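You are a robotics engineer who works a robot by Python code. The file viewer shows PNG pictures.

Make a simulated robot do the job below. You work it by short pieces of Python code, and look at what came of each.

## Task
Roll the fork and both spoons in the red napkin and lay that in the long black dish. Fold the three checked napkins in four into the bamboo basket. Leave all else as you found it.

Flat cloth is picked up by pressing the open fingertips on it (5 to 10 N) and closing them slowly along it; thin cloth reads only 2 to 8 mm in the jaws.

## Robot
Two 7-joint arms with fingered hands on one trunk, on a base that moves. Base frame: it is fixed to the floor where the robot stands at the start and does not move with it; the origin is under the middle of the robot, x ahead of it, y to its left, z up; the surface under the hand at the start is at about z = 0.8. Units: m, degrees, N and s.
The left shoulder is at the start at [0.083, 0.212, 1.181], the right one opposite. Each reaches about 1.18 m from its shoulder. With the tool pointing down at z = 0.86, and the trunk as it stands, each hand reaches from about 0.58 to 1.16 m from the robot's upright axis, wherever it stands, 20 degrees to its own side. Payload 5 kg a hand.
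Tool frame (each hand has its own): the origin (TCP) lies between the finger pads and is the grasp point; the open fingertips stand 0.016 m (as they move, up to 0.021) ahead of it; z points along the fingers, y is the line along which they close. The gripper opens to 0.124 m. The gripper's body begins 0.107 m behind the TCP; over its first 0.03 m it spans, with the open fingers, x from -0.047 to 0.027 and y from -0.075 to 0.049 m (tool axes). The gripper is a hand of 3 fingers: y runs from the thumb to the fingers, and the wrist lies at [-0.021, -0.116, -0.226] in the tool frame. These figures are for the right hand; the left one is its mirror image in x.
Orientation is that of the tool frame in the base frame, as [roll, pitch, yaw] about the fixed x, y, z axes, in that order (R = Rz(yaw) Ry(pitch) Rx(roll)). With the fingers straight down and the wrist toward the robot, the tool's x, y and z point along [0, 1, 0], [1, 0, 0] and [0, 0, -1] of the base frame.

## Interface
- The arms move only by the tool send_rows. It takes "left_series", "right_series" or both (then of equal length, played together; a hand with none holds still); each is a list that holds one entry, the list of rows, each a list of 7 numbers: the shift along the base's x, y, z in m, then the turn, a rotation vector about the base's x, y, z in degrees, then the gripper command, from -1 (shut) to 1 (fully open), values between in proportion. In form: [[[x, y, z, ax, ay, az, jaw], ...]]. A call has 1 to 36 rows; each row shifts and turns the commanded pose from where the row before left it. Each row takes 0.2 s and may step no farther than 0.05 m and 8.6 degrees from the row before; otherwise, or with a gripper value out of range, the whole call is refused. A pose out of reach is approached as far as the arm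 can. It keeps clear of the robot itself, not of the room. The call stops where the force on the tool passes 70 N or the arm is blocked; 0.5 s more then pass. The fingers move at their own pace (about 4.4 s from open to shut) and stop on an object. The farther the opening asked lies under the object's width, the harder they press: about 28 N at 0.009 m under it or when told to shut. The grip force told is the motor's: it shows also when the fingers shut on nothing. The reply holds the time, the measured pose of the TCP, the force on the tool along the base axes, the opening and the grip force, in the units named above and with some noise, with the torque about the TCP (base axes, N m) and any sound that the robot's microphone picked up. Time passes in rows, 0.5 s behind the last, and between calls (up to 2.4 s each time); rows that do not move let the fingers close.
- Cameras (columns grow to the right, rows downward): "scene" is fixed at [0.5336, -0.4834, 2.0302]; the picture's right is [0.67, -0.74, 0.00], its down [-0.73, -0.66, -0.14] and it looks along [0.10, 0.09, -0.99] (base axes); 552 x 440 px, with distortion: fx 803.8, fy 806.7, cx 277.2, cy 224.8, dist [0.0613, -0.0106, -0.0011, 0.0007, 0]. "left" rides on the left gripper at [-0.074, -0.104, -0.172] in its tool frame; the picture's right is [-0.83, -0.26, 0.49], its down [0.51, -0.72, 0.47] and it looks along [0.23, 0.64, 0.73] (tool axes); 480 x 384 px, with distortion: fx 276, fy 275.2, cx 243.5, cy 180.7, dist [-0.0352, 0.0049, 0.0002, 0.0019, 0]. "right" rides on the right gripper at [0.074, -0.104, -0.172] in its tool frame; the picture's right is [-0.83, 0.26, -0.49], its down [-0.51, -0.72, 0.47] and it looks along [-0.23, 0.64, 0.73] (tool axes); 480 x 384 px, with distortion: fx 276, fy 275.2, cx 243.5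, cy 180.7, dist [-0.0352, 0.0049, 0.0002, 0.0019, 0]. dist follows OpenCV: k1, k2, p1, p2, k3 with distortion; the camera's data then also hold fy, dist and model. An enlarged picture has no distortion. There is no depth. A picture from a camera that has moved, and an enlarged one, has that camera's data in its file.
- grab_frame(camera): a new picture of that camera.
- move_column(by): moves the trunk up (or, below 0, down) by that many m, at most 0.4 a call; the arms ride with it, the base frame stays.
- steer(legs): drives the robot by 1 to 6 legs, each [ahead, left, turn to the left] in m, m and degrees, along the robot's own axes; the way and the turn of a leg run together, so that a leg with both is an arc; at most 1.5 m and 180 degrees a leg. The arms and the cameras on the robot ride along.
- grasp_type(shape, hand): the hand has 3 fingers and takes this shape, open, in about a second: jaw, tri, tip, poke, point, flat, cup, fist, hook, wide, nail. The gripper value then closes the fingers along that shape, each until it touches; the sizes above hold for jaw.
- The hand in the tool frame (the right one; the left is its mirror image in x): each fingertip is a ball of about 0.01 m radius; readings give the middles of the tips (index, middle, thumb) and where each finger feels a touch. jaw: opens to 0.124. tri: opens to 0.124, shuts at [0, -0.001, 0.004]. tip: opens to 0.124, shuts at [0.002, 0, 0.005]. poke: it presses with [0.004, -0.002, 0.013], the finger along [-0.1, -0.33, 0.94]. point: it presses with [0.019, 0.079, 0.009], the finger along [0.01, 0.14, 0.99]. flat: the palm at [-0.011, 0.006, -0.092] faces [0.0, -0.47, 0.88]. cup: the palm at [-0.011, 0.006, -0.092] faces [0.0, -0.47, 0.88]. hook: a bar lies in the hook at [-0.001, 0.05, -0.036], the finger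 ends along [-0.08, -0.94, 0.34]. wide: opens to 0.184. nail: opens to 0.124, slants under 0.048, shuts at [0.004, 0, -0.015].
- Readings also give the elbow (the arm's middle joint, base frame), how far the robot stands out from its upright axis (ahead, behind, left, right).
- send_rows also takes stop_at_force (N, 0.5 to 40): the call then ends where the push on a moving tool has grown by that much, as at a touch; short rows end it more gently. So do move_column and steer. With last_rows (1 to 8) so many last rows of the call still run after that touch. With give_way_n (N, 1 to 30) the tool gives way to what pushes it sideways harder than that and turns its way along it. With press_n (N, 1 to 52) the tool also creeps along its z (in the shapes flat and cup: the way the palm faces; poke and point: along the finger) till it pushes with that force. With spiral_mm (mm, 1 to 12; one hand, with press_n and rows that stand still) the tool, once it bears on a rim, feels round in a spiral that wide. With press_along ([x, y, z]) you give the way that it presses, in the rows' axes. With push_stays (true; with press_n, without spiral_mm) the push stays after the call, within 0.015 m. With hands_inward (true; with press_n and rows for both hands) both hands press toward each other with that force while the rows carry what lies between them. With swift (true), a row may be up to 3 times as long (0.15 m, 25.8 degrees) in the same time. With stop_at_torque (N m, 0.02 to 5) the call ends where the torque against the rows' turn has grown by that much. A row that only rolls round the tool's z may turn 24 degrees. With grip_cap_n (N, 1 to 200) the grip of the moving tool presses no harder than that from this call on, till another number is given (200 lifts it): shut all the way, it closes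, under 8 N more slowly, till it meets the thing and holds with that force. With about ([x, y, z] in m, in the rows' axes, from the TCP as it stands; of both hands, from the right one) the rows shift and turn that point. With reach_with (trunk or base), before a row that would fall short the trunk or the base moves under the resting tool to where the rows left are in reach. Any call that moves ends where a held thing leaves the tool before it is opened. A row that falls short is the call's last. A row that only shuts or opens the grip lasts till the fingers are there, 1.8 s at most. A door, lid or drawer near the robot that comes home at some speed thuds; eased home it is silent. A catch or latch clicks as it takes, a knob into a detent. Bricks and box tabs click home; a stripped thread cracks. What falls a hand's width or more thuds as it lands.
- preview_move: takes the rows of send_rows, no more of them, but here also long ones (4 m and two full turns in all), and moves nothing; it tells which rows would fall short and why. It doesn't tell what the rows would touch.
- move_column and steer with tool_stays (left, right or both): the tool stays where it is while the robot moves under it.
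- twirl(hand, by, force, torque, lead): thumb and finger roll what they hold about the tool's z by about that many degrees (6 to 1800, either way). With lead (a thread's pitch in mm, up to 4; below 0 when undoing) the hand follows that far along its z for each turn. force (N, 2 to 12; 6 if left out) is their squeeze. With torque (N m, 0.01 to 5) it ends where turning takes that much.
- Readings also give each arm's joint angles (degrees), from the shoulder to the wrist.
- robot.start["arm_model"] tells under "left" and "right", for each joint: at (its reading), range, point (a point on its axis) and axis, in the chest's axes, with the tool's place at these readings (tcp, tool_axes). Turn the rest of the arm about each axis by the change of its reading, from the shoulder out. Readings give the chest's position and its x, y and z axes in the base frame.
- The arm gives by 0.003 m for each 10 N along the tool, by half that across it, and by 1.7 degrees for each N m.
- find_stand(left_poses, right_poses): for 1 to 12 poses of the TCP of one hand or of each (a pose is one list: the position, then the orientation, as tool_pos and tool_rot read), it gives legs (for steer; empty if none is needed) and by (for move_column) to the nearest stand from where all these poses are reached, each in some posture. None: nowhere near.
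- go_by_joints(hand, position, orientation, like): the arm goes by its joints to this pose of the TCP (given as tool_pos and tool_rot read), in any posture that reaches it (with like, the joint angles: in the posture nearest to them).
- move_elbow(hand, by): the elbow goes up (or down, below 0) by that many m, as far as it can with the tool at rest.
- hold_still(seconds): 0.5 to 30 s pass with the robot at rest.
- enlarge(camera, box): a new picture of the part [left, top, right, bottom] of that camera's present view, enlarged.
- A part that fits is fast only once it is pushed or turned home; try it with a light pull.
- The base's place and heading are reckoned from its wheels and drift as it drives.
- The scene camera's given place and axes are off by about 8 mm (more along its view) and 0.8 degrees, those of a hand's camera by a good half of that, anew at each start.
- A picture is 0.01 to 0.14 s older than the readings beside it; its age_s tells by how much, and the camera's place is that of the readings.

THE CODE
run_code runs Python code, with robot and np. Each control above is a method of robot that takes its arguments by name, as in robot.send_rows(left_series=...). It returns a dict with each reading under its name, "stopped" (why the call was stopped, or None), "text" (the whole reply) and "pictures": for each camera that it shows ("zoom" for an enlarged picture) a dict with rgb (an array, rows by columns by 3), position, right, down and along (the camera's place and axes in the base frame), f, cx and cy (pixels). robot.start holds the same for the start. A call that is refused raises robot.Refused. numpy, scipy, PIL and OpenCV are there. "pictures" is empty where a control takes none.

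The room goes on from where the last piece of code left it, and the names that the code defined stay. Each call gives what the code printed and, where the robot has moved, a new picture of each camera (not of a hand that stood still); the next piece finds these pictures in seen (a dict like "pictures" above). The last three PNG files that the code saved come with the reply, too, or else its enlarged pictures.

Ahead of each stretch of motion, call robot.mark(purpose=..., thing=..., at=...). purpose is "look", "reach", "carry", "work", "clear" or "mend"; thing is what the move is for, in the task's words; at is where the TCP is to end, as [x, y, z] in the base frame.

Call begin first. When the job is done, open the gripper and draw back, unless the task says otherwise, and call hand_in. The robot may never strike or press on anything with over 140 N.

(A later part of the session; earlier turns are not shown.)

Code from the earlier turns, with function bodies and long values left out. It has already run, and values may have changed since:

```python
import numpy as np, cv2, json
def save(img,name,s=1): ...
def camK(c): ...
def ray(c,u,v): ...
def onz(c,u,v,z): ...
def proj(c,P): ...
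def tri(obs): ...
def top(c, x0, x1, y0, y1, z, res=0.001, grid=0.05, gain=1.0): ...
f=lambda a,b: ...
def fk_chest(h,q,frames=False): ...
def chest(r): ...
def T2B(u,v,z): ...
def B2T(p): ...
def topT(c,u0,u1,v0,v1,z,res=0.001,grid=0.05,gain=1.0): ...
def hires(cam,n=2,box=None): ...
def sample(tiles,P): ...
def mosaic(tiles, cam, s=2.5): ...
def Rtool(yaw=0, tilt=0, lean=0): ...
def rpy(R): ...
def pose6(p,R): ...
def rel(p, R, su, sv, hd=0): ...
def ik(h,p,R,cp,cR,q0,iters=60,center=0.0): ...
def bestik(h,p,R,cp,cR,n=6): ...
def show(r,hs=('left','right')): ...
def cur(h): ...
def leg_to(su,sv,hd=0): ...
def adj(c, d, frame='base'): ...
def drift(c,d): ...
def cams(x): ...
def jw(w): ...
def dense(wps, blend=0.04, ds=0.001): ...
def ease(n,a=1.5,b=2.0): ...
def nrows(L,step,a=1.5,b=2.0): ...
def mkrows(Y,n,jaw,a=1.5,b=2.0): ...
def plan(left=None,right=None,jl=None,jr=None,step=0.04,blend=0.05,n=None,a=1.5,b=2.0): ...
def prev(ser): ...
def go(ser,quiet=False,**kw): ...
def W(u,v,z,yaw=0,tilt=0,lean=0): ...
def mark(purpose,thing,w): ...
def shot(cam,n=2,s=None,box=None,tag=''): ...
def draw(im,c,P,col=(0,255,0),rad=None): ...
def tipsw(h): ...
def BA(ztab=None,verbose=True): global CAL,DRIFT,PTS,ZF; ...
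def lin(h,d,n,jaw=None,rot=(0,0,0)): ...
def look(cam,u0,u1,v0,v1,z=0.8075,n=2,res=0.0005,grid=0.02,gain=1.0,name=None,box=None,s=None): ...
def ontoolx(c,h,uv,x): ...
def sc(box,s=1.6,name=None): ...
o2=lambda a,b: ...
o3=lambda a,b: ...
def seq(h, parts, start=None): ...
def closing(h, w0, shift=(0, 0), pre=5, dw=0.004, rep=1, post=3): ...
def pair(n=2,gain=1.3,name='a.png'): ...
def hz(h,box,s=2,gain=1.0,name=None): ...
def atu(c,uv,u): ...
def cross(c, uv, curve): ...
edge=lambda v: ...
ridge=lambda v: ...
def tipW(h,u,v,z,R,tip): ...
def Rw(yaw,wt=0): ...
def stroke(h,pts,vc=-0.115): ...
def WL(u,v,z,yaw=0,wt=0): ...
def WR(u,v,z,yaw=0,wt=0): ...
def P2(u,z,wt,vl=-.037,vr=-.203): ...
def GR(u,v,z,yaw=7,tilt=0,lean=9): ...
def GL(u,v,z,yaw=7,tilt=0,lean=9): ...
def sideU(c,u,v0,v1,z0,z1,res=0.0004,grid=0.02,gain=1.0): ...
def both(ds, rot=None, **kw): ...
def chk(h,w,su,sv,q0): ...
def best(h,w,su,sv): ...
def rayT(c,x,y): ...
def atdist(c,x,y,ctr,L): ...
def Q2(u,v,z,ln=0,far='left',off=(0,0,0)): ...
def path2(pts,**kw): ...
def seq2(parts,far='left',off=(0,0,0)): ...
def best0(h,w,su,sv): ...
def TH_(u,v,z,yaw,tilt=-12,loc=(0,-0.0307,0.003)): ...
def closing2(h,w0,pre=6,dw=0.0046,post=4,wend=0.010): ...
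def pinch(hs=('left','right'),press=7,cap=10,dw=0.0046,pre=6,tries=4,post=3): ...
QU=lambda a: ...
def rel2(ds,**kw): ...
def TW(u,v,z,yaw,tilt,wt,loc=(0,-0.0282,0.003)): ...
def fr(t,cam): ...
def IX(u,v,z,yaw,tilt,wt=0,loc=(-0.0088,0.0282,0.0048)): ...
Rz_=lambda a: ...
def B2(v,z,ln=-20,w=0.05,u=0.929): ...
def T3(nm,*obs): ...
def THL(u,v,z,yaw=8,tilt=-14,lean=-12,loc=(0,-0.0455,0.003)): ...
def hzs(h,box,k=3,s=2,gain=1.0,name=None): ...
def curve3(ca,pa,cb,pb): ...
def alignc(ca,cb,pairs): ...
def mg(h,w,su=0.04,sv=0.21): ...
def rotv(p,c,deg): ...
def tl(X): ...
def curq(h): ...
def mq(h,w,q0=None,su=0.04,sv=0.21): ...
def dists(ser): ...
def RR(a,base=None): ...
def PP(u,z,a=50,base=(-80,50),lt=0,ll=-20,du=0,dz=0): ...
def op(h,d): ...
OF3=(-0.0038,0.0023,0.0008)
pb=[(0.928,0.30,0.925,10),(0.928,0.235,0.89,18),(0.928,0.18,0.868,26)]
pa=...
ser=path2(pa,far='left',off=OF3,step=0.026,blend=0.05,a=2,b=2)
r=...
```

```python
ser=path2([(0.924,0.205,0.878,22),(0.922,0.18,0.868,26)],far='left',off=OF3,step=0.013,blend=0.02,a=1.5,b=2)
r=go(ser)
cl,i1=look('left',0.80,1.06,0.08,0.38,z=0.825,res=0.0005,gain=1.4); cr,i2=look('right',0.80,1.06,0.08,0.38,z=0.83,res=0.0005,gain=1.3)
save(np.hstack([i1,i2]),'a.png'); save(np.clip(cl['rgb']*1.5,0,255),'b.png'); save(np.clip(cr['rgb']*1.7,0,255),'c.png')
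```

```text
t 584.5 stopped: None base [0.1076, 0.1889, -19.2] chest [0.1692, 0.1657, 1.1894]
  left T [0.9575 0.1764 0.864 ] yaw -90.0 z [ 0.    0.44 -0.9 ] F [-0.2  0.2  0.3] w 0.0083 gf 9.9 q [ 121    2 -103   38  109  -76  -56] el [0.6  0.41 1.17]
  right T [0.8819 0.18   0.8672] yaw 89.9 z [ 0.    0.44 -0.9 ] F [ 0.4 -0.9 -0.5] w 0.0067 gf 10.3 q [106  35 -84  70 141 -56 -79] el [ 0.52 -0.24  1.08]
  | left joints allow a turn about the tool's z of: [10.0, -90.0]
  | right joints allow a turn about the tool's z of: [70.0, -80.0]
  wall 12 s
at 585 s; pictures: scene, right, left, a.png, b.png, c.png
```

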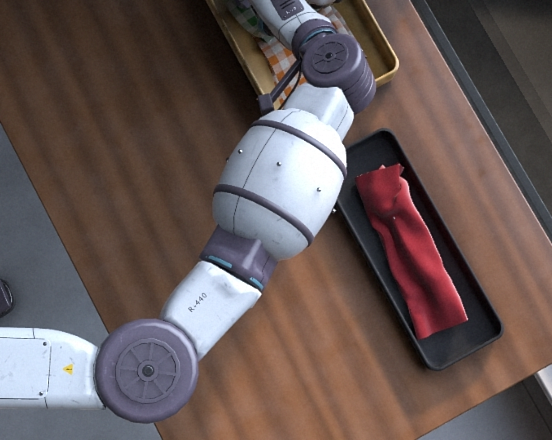

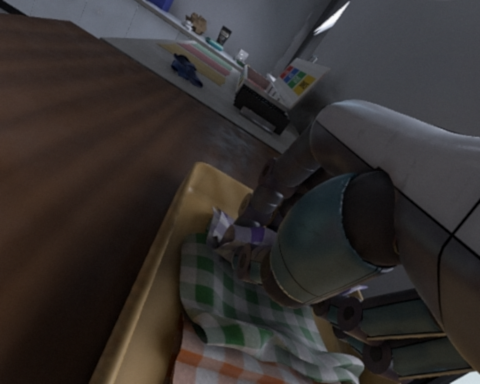

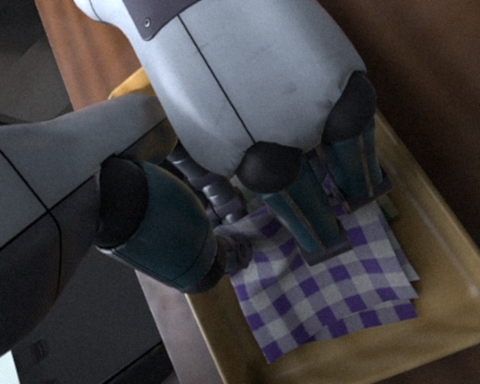

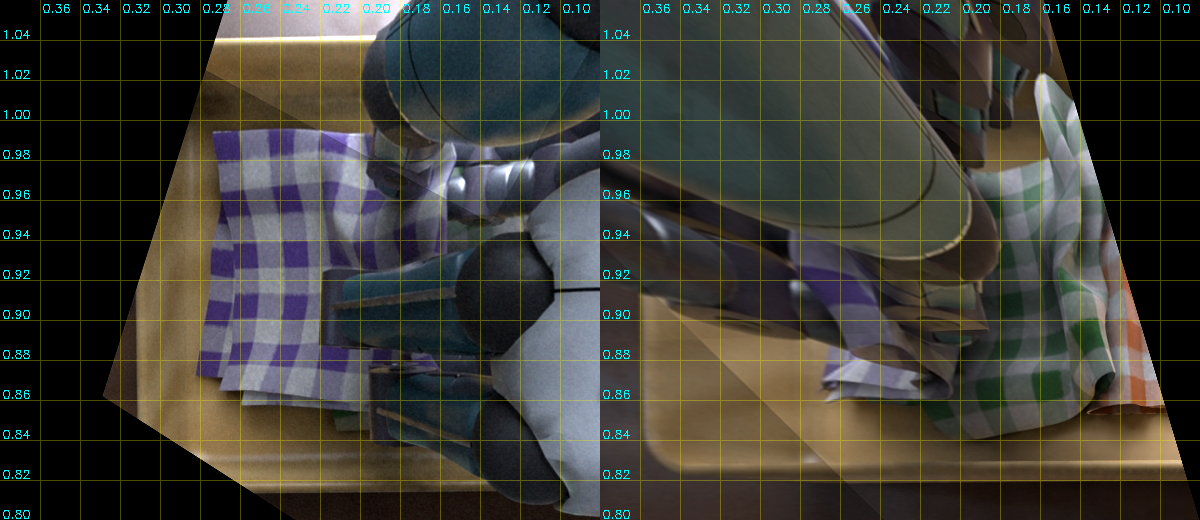

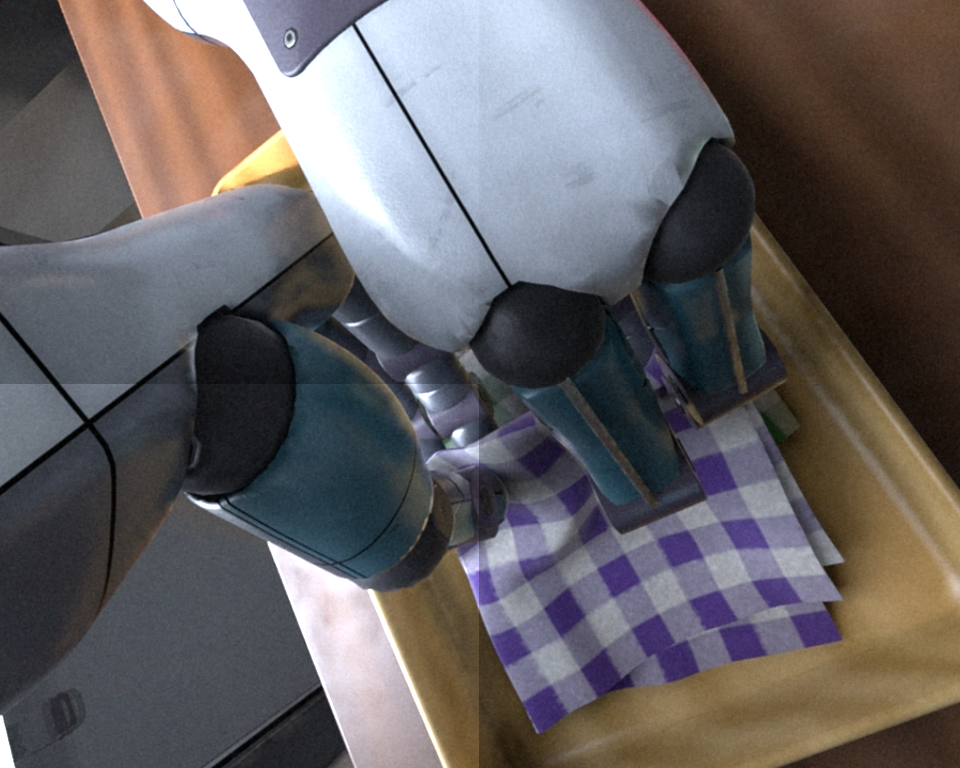

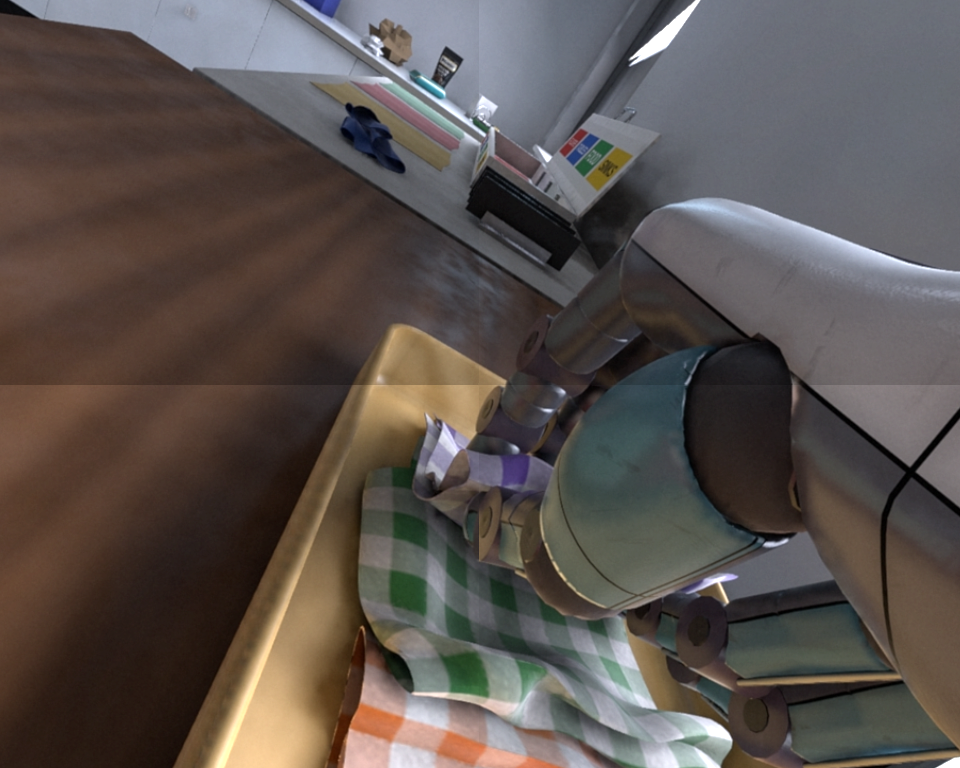

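```python
mark('clear','purple checked napkin',T2B(0.92,0.16,0.95))
ser=path2([(0.922,0.172,0.865,28)],far='left',off=OF3,step=0.005,a=1,b=1)
for h in ('left','right'):
    rows=ser[h+'_series'][0]
    for w_ in (0.016,0.024,0.032,0.04,0.048): rows+=lin(h,(0,0.0,0.002),1,jw(w_))
    rows+=lin(h,(0,0,0.001),1,jw(0.048))
r=go(ser)
cl,i1=look('left',0.80,1.06,0.08,0.38,z=0.825,res=0.0005,gain=1.4); cr,i2=look('right',0.80,1.06,0.08,0.38,z=0.83,res=0.0005,gain=1.3)
save(np.hstack([i1,i2]),'a.png'); save(np.clip(cl['rgb']*1.5,0,255),'b.png'); save(np.clip(cr['rgb']*1.7,0,255),'c.png')
```

```text
t 587.1 stopped: None base [0.1076, 0.1889, -19.2] chest [0.1692, 0.1655, 1.1893]
  left T [0.9586 0.1681 0.8731] yaw -90.0 z [ 0.    0.46 -0.89] F [-0.3  0.3  0.4] w 0.0445 gf 0.1 q [ 122    0 -102   36  108  -78  -56] el [0.6  0.39 1.17]
  right T [0.8821 0.1716 0.8764] yaw 90.4 z [-0.    0.47 -0.88] F [ 0.6 -1.1 -0.5] w 0.0467 gf 0.1 q [104  35 -79  69 140 -59 -80] el [ 0.52 -0.25  1.06]
  | left joints allow a turn about the tool's z of: [10.0, -90.0]
  | right joints allow a turn about the tool's z of: [70.0, -80.0]
  wall 15 s
at 587 s; pictures: scene, right, left, a.png, b.png, c.png
```

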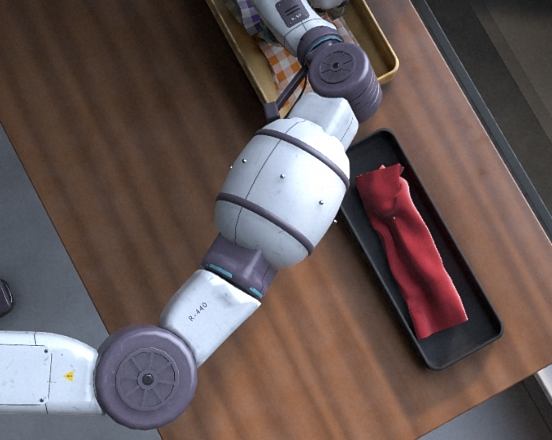

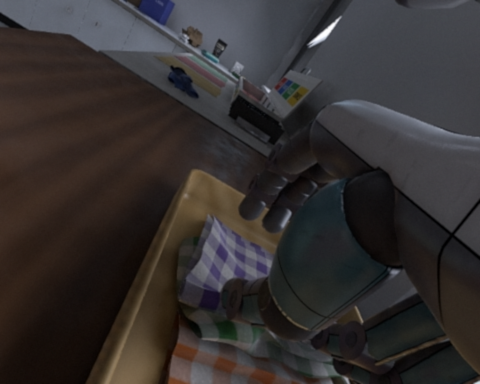

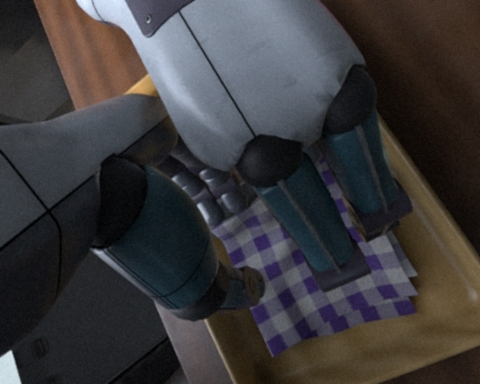

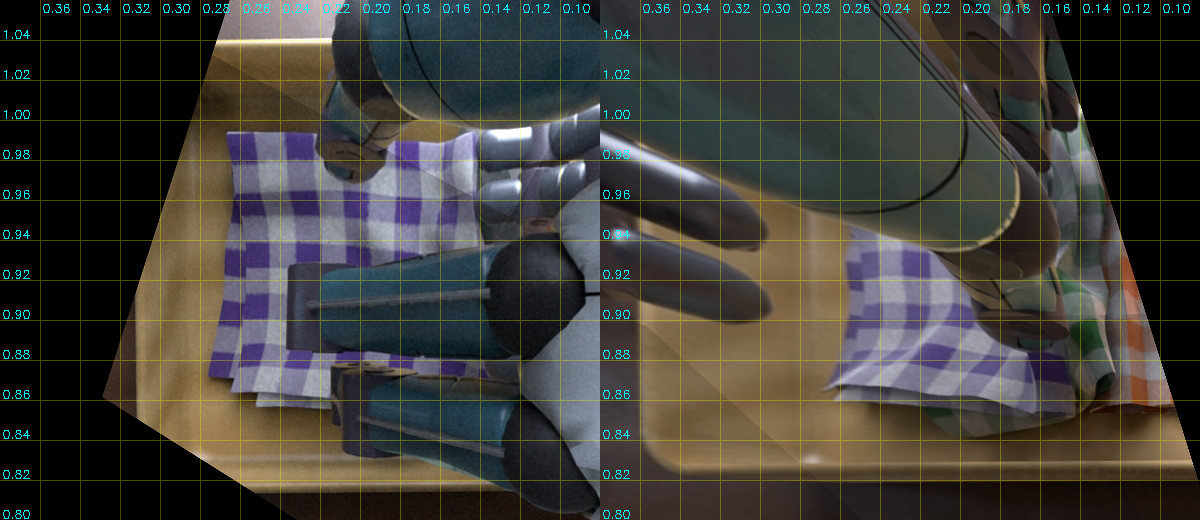

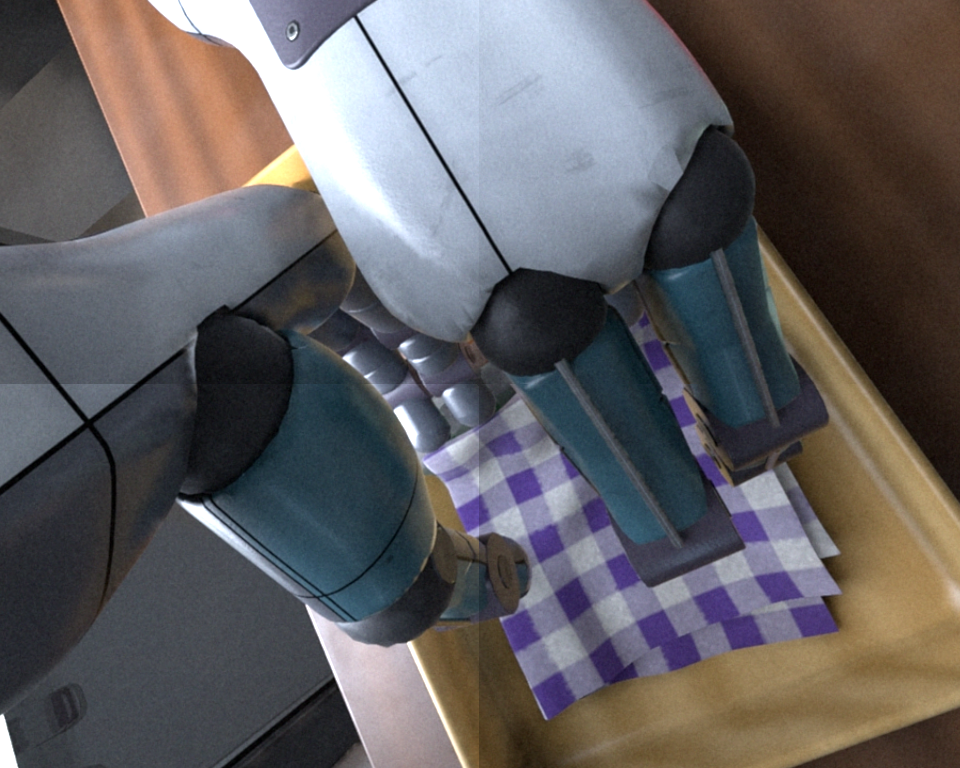

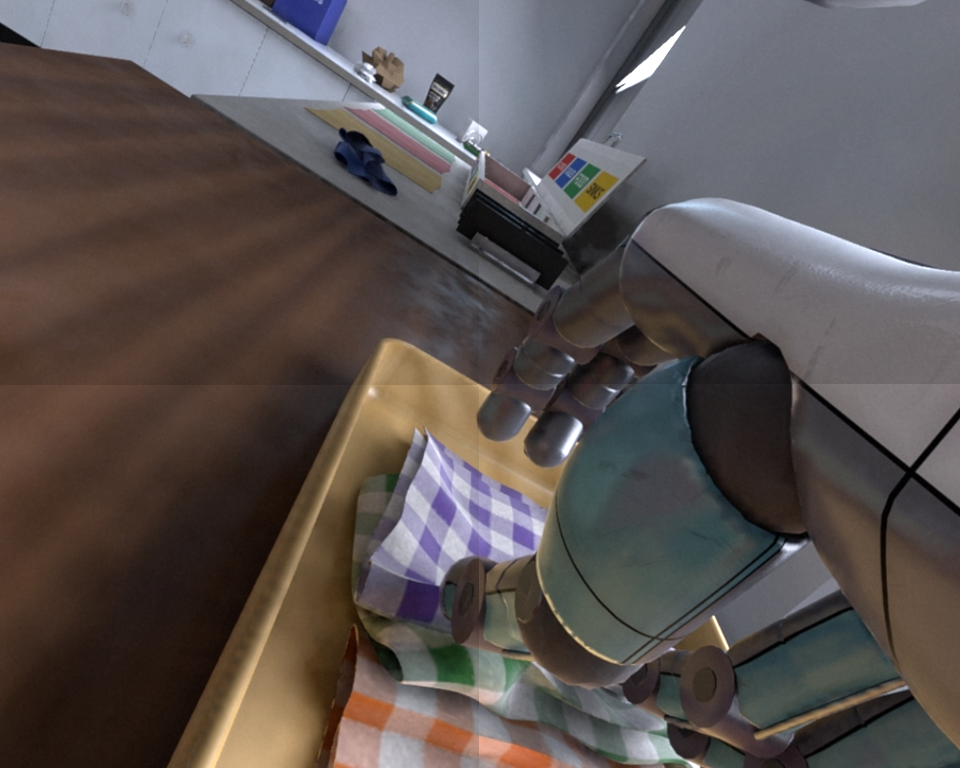

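```python
pl,Rl=cur('left'); pr,Rr=cur('right')
wl=[(pl+T2B(0,-0.006,0.05),Rl),W(0.955,0.22,0.965,-90,-5),W(0.94,0.30,0.98,-80)]
wr=[(pr+T2B(0,-0.006,0.05),Rr),W(0.875,0.10,0.965,88,-8),W(0.87,0.03,0.98,50)]
ser=plan(wl,wr,jl=jw(0.06),jr=jw(0.06),step=0.035,blend=0.04)
for k in ser:
    for row in ser[k][0][:3]: row[6]=jw(0.048)
r=prev(ser)
if 'every row is in reach' in r['text']:
    mark('clear','purple checked napkin',wl[-1])
    r=go(ser)
    cl,i1=look('left',0.80,1.06,-0.04,0.34,z=0.825,res=0.0005,gain=1.3); cr,i2=look('right',0.80,1.06,-0.04,0.34,z=0.828,res=0.0005,gain=1.3)
    save(np.hstack([i1,i2]),'a.png'); save(np.clip(cl['rgb']*1.4,0,255),'b.png'); save(np.clip(cr['rgb']*1.4,0,255),'c.png')
```

```text
preview [13, 13] every row is in reach
left fingertips at the last pose, as now bent (base frame): [[0.973, -0.06, 0.975], [0.996, -0.064, 0.975], [0.993, 0.004, 0.976]]
right fingertips at the last pose, as now bent (base frame): [[0.855, -0.237, 0.975], [0.868, -0.256, 0.975], [0.801, -0.278, 0.977]]
t 590.2 stopped: None base [0.1076, 0.1889, -19.2] chest [0.1693, 0.1655, 1.1908]
  left T [0.9395 0.2999 0.9801] yaw -80.1 z [-0.  0. -1.] F [-0.4 -0.1  0.3] w 0.0589 gf 0.1 q [123  30 -90  63 120 -67 -52] el [0.55 0.63 1.2 ]
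  right T [0.8698 0.0297 0.9796] yaw 50.0 z [ 0. -0. -1.] F [-0.3  0.1 -0.1] w 0.0582 gf 0.1 q [ 132   49 -103   92  104  -49  -11] el [ 0.46 -0.34  1.24]
  | left joints allow a turn about the tool's z of: [50.0, -210.0]
  | right joints allow a turn about the tool's z of: [190.0, -150.0]
  wall 7 s
at 590 s; pictures: scene, right, left, a.png, b.png, c.png
```

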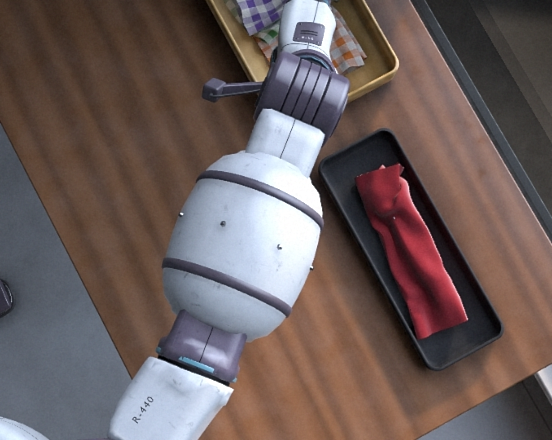

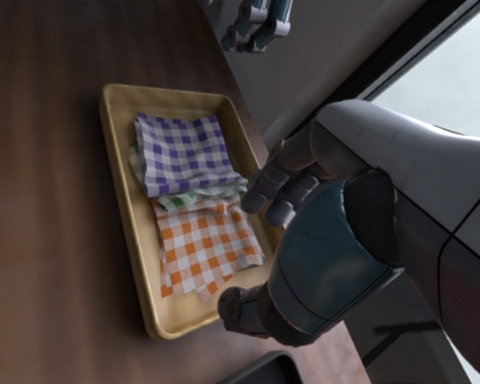

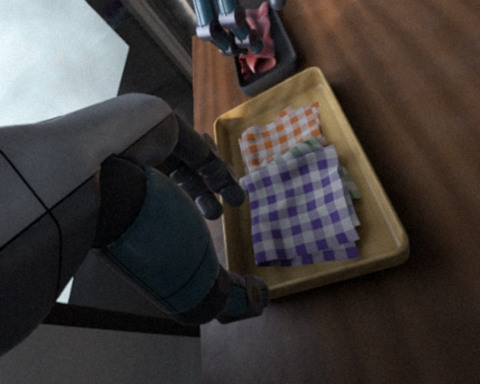

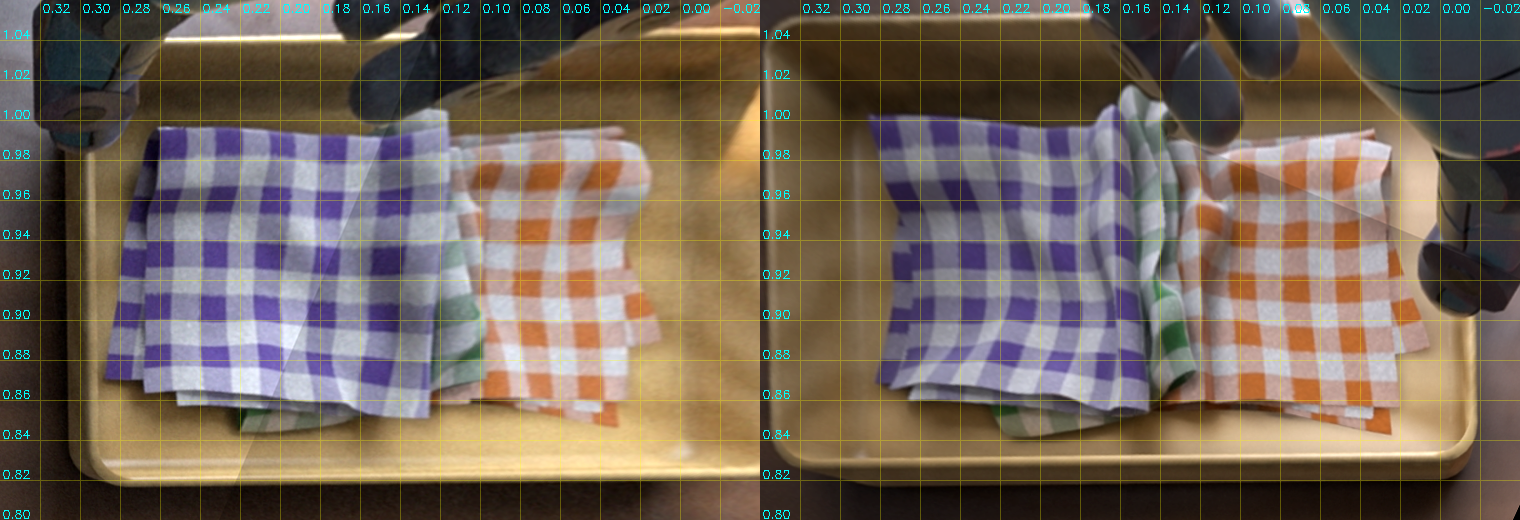

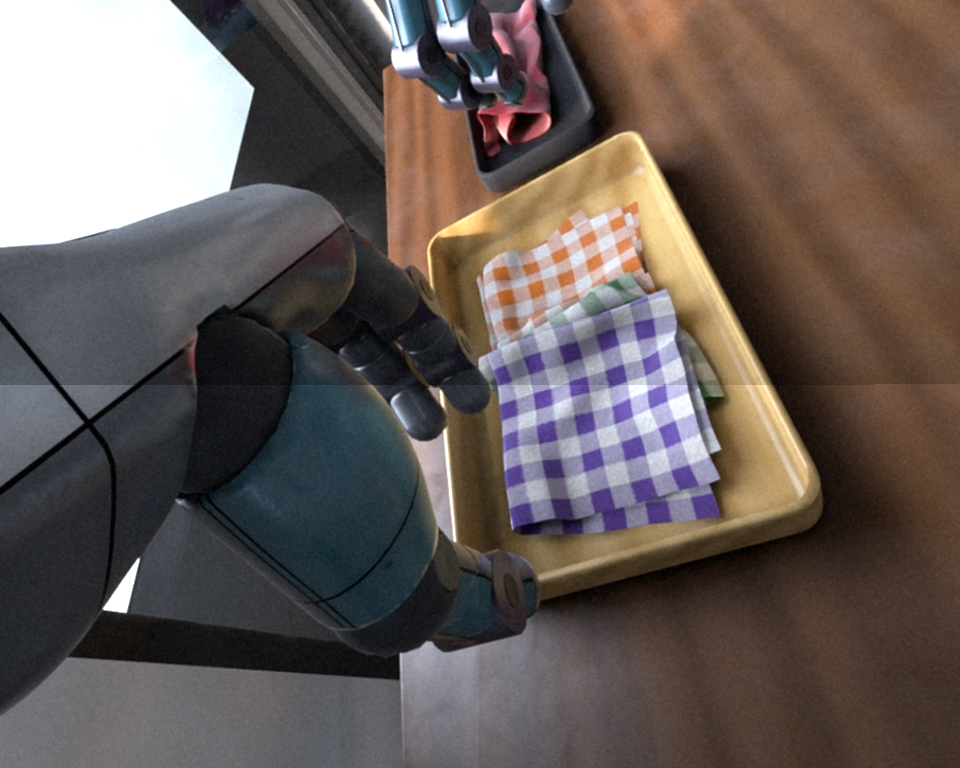

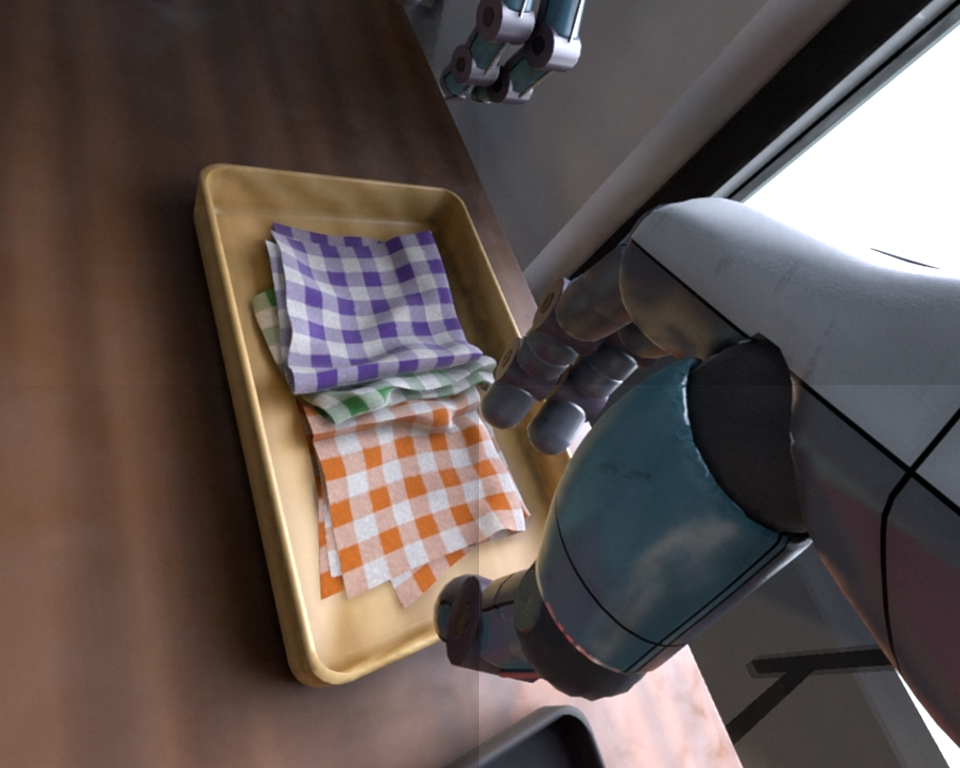

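```python
zl=hzs('left',[215,95,385,285],k=2,gain=1.4,name='a.png'); zr=hzs('right',[105,95,275,310],k=2,gain=1.5,name='b.png')
```

```text
at 590 s; pictures: a.png, b.png
```

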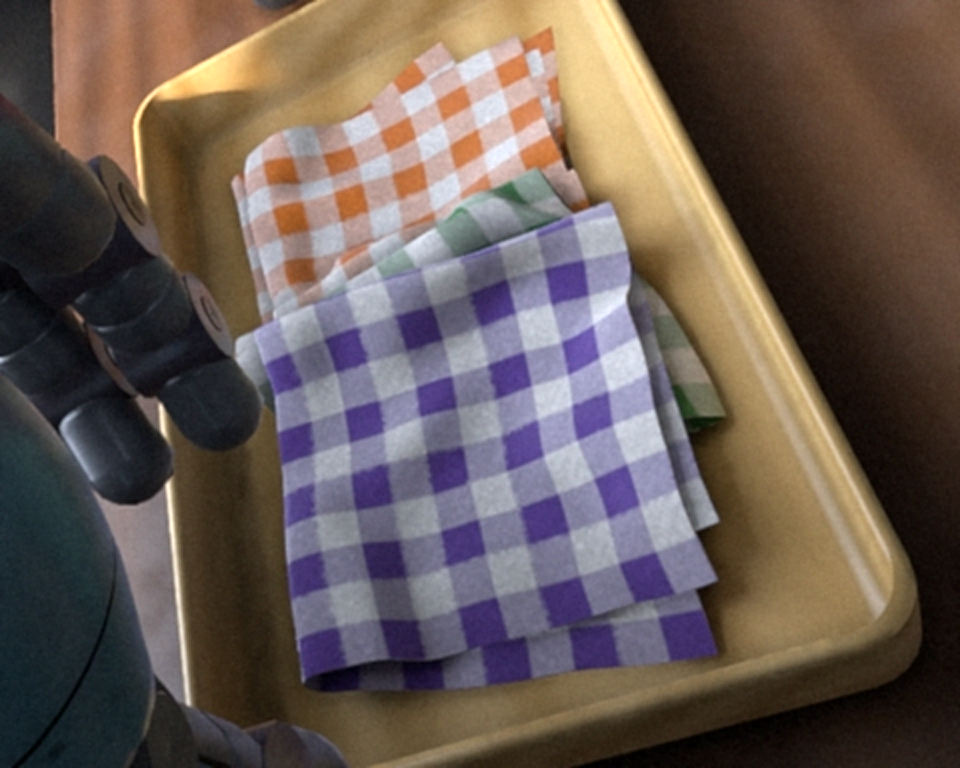

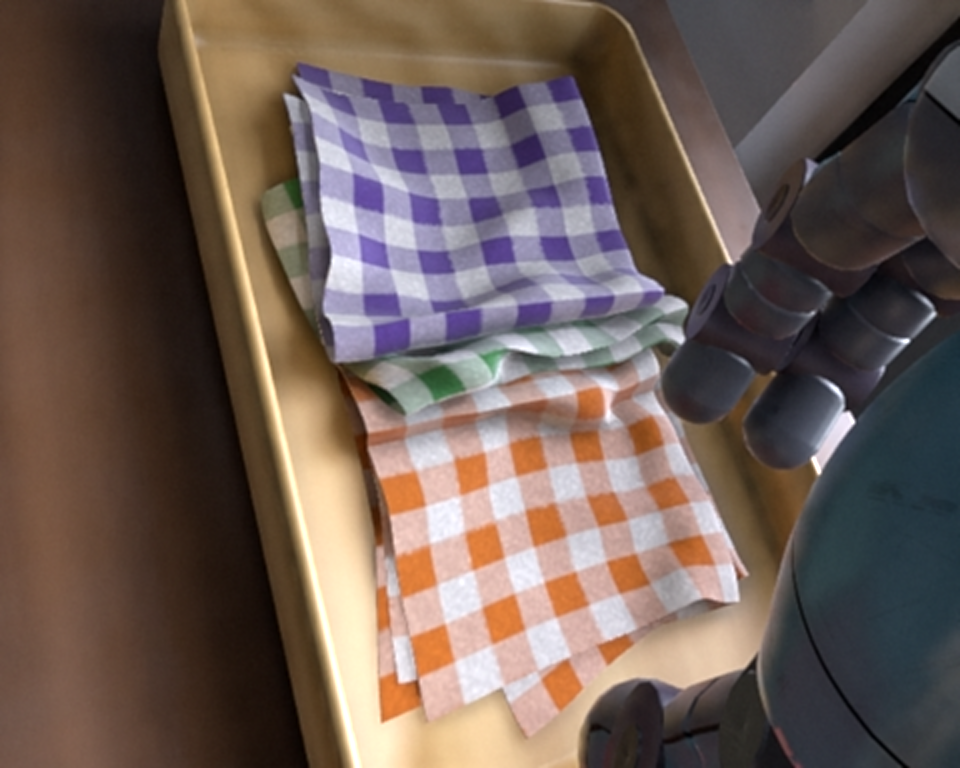

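```python
zl2=dict(zl); zl2['position']=zl['position']+T2B(0.001,0.004,0.003)
pts_={'P top corner':((717,582),(293,76)),'P 2nd':((717,655),(299,63)),'P bottom':((718,521),(285,95)),'P far-left':((303,680),(573,76)),'P fold near':((611,202),(332,345)),'P fold far':((256,332),(662,290)),
'G near tube':((726,417),(263,200)),'G fold near':((539,168),(406,413)),'G fold far':((237,338),(684,303)),'O L4':((552,27),(383,722)),'O L1':((518,38),(428,720)),'O L3':((440,43),(529,736)),'O L2':((543,48),(398,683)),'O far':((233,180),(747,574)),'basket':((895,545),(172,-10))}
M={}
for k,(a,b) in pts_.items(): M[k]=T3(k,(zl2,*a),(zr,*b))
import itertools
for g in (['P top corner','P 2nd','P bottom'],['O L4','O L1','O L3','O L2']):
    print(max(np.linalg.norm(M[a]-M[b]) for a,b in itertools.combinations(g,2)))
```

```text
P top corner [0.8649 0.2732 0.8302] [0. 0.]
P 2nd [0.8726 0.2894 0.8195] [0.0001 0.0001]
P bottom [0.8582 0.2586 0.8358] [0.0002 0.0002]
P far-left [0.9892 0.2714 0.8448] [0.0001 0.0001]
P fold near [0.8508 0.1448 0.845 ] [0.0011 0.0011]
P fold far [0.9813 0.148  0.8601] [0.0003 0.0003]
G near tube [0.8454 0.2205 0.8196] [0.0002 0.0002]
G fold near [0.8694 0.117  0.8443] [0.0004 0.0004]
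G fold far [0.9921 0.1431 0.856 ] [0.0005 0.0005]
O L4 [0.8466 0.025  0.8179] [0.0002 0.0002]
O L1 [0.8608 0.0211 0.8172] [0.0002 0.0002]
O L3 [0.8915 0.0055 0.8202] [0.0005 0.0005]
O L2 [0.8533 0.0349 0.8189] [0.0001 0.0001]
O far [0.9969 0.0335 0.8267] [0.0004 0.0004]
basket [0.8208 0.2867 0.857 ] [0.0011 0.0011]
0.037704394913028495
0.04904051987655964
at 590 s; pictures: none, as the robot has not moved
```

```python
wl=[W(0.85,0.37,1.01,-55),W(0.68,0.42,1.02,-20)]; wr=[W(0.79,0.0,1.01,35),W(0.68,-0.02,1.02,10)]
ser=plan(wl,wr,jl=1.0,jr=1.0,step=0.035,blend=0.08,a=2,b=3)
r=prev(ser)
if 'every row is in reach' in r['text']:
    mark('clear','napkins',wr[-1])
    r=go(ser)
    cs,i3=look('scene',0.78,1.08,-0.48,0.24,z=0.815,res=0.0005,gain=1.15,n=3,grid=0.05); save(i3,'a.png')
    zs=sc([310,115,520,380],2,'b.png'); cl=shot('left',2); save(np.clip(cl['rgb']*1.4,0,255),'c.png')
```

```text
preview [12, 12] every row is in reach
left fingertips at the last pose, as now bent (base frame): [[0.806, 0.139, 1.015], [0.822, 0.156, 1.015], [0.75, 0.196, 1.016]]
right fingertips at the last pose, as now bent (base frame): [[0.675, -0.243, 1.016], [0.672, -0.267, 1.016], [0.596, -0.239, 1.017]]
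t 593.1 stopped: None base [0.1076, 0.1889, -19.2] chest [0.1694, 0.1653, 1.1894]
  left T [0.6804 0.4205 1.0206] yaw -20.0 z [ 0.  0. -1.] F [-0.1 -0.4  0.2] w 0.1184 gf 0.0 q [ 144   66 -106  129   73  -61   48] el [0.33 0.85 1.26]
  right T [ 0.68   -0.0202  1.0203] yaw 10.0 z [ 0. -0. -1.] F [-0.   0.1 -0.1] w 0.1226 gf 0.1 q [ 147   67 -110  130   69  -65   58] el [ 0.32 -0.43  1.26]
  | left joints allow a turn about the tool's z of: [210.0, -140.0]
  | right joints allow a turn about the tool's z of: [120.0, -220.0]
  wall 3 s
at 593 s; pictures: scene, right, left, a.png, b.png, c.png
```

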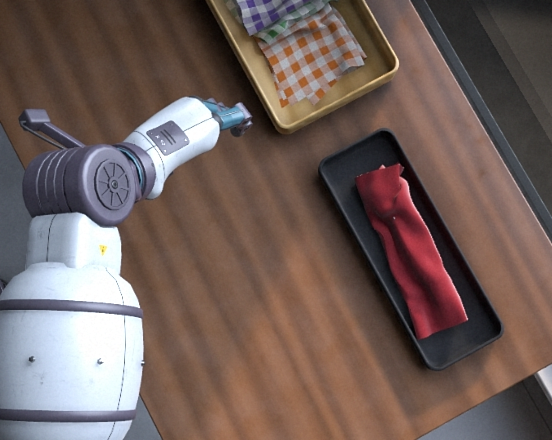

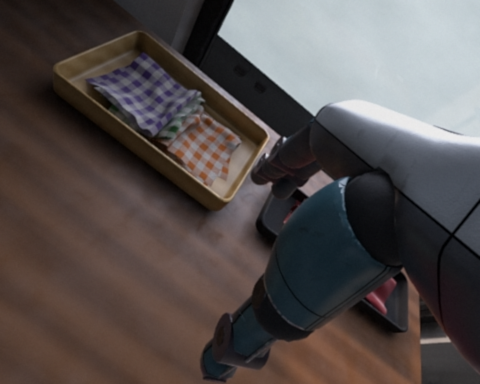

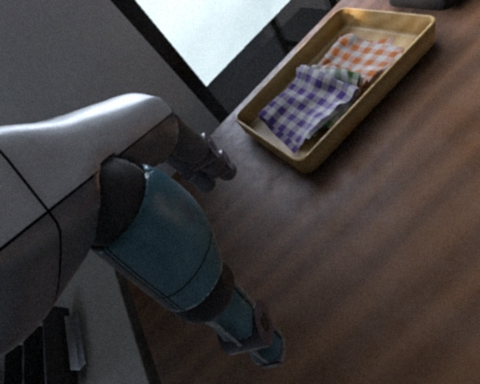

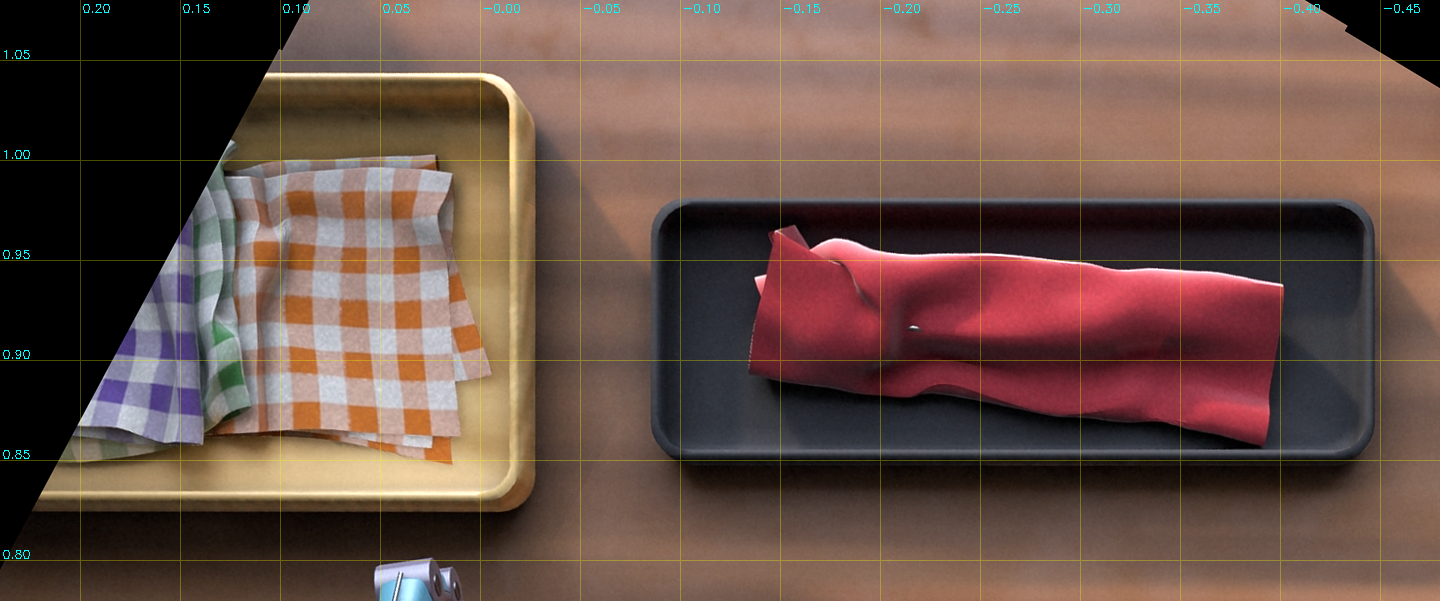

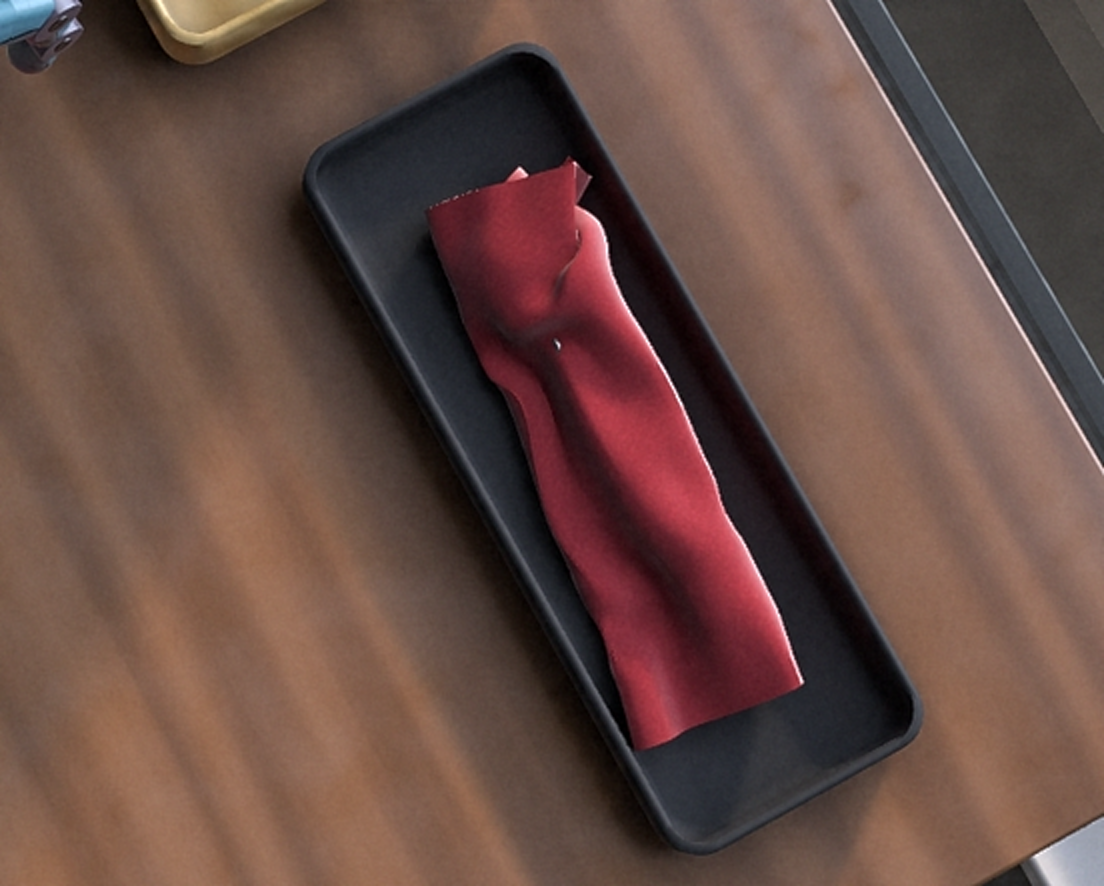

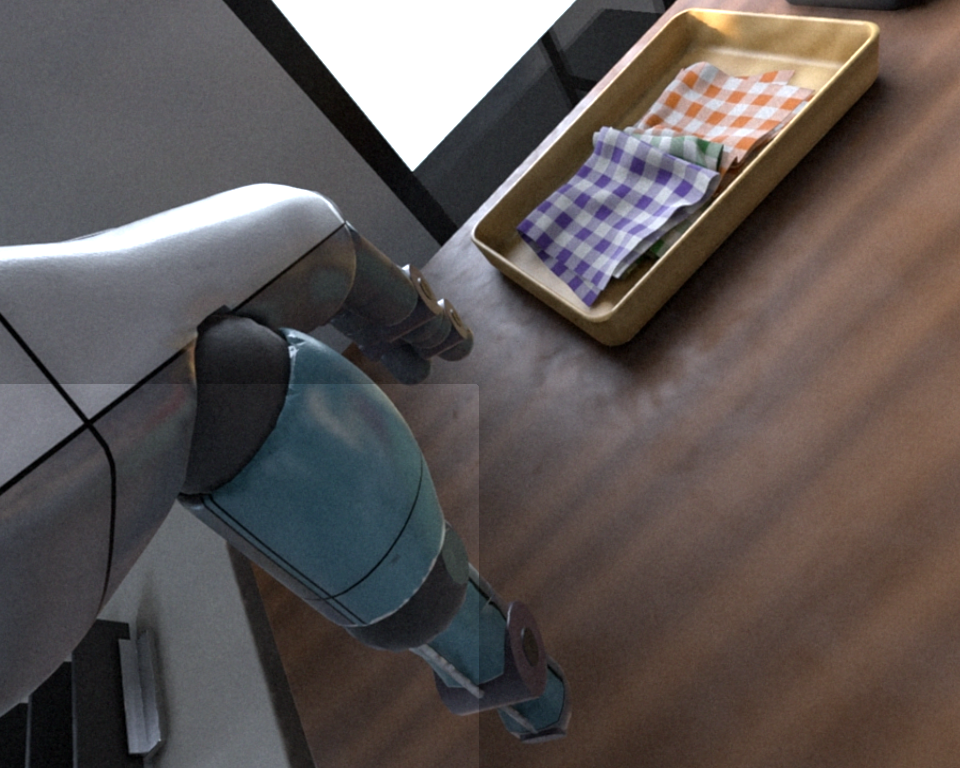

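```python
a=robot.start['pictures']['scene']['rgb']; b=robot.grab_frame(camera='scene')['pictures']['scene']['rgb']
save(np.hstack([a,b,(a.astype(int)+b)//2]),'a.png')
zs=sc([380,200,412,232],1.2,'b.png')
```

```text
at 593 s; pictures: a.png, b.png
```

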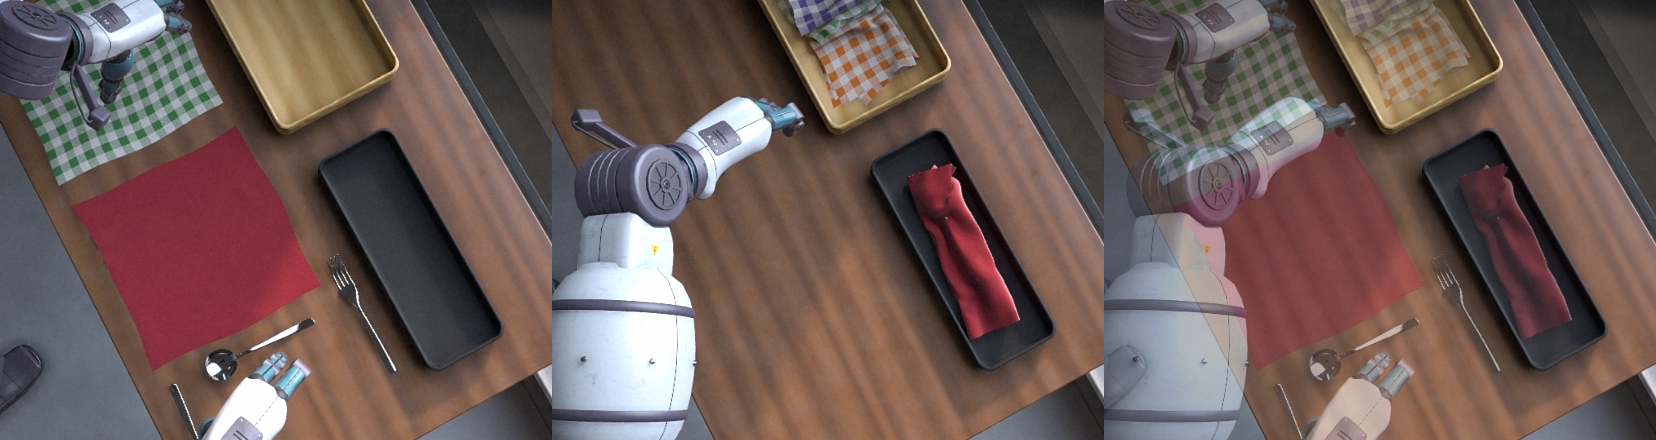

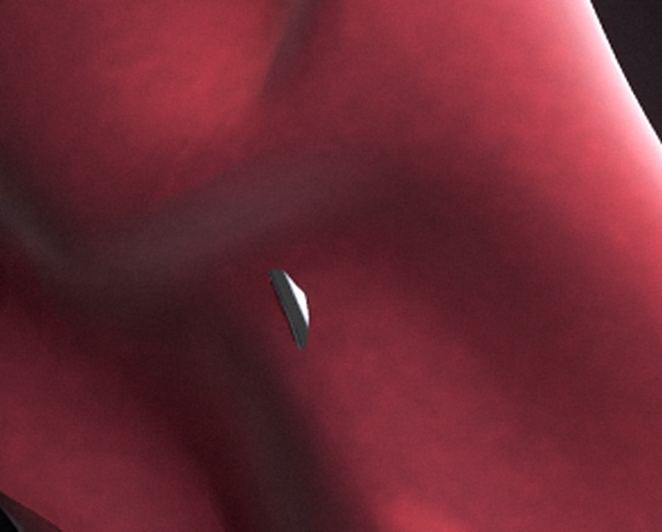

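Request:
hand_in()

```text
Handed in.
```

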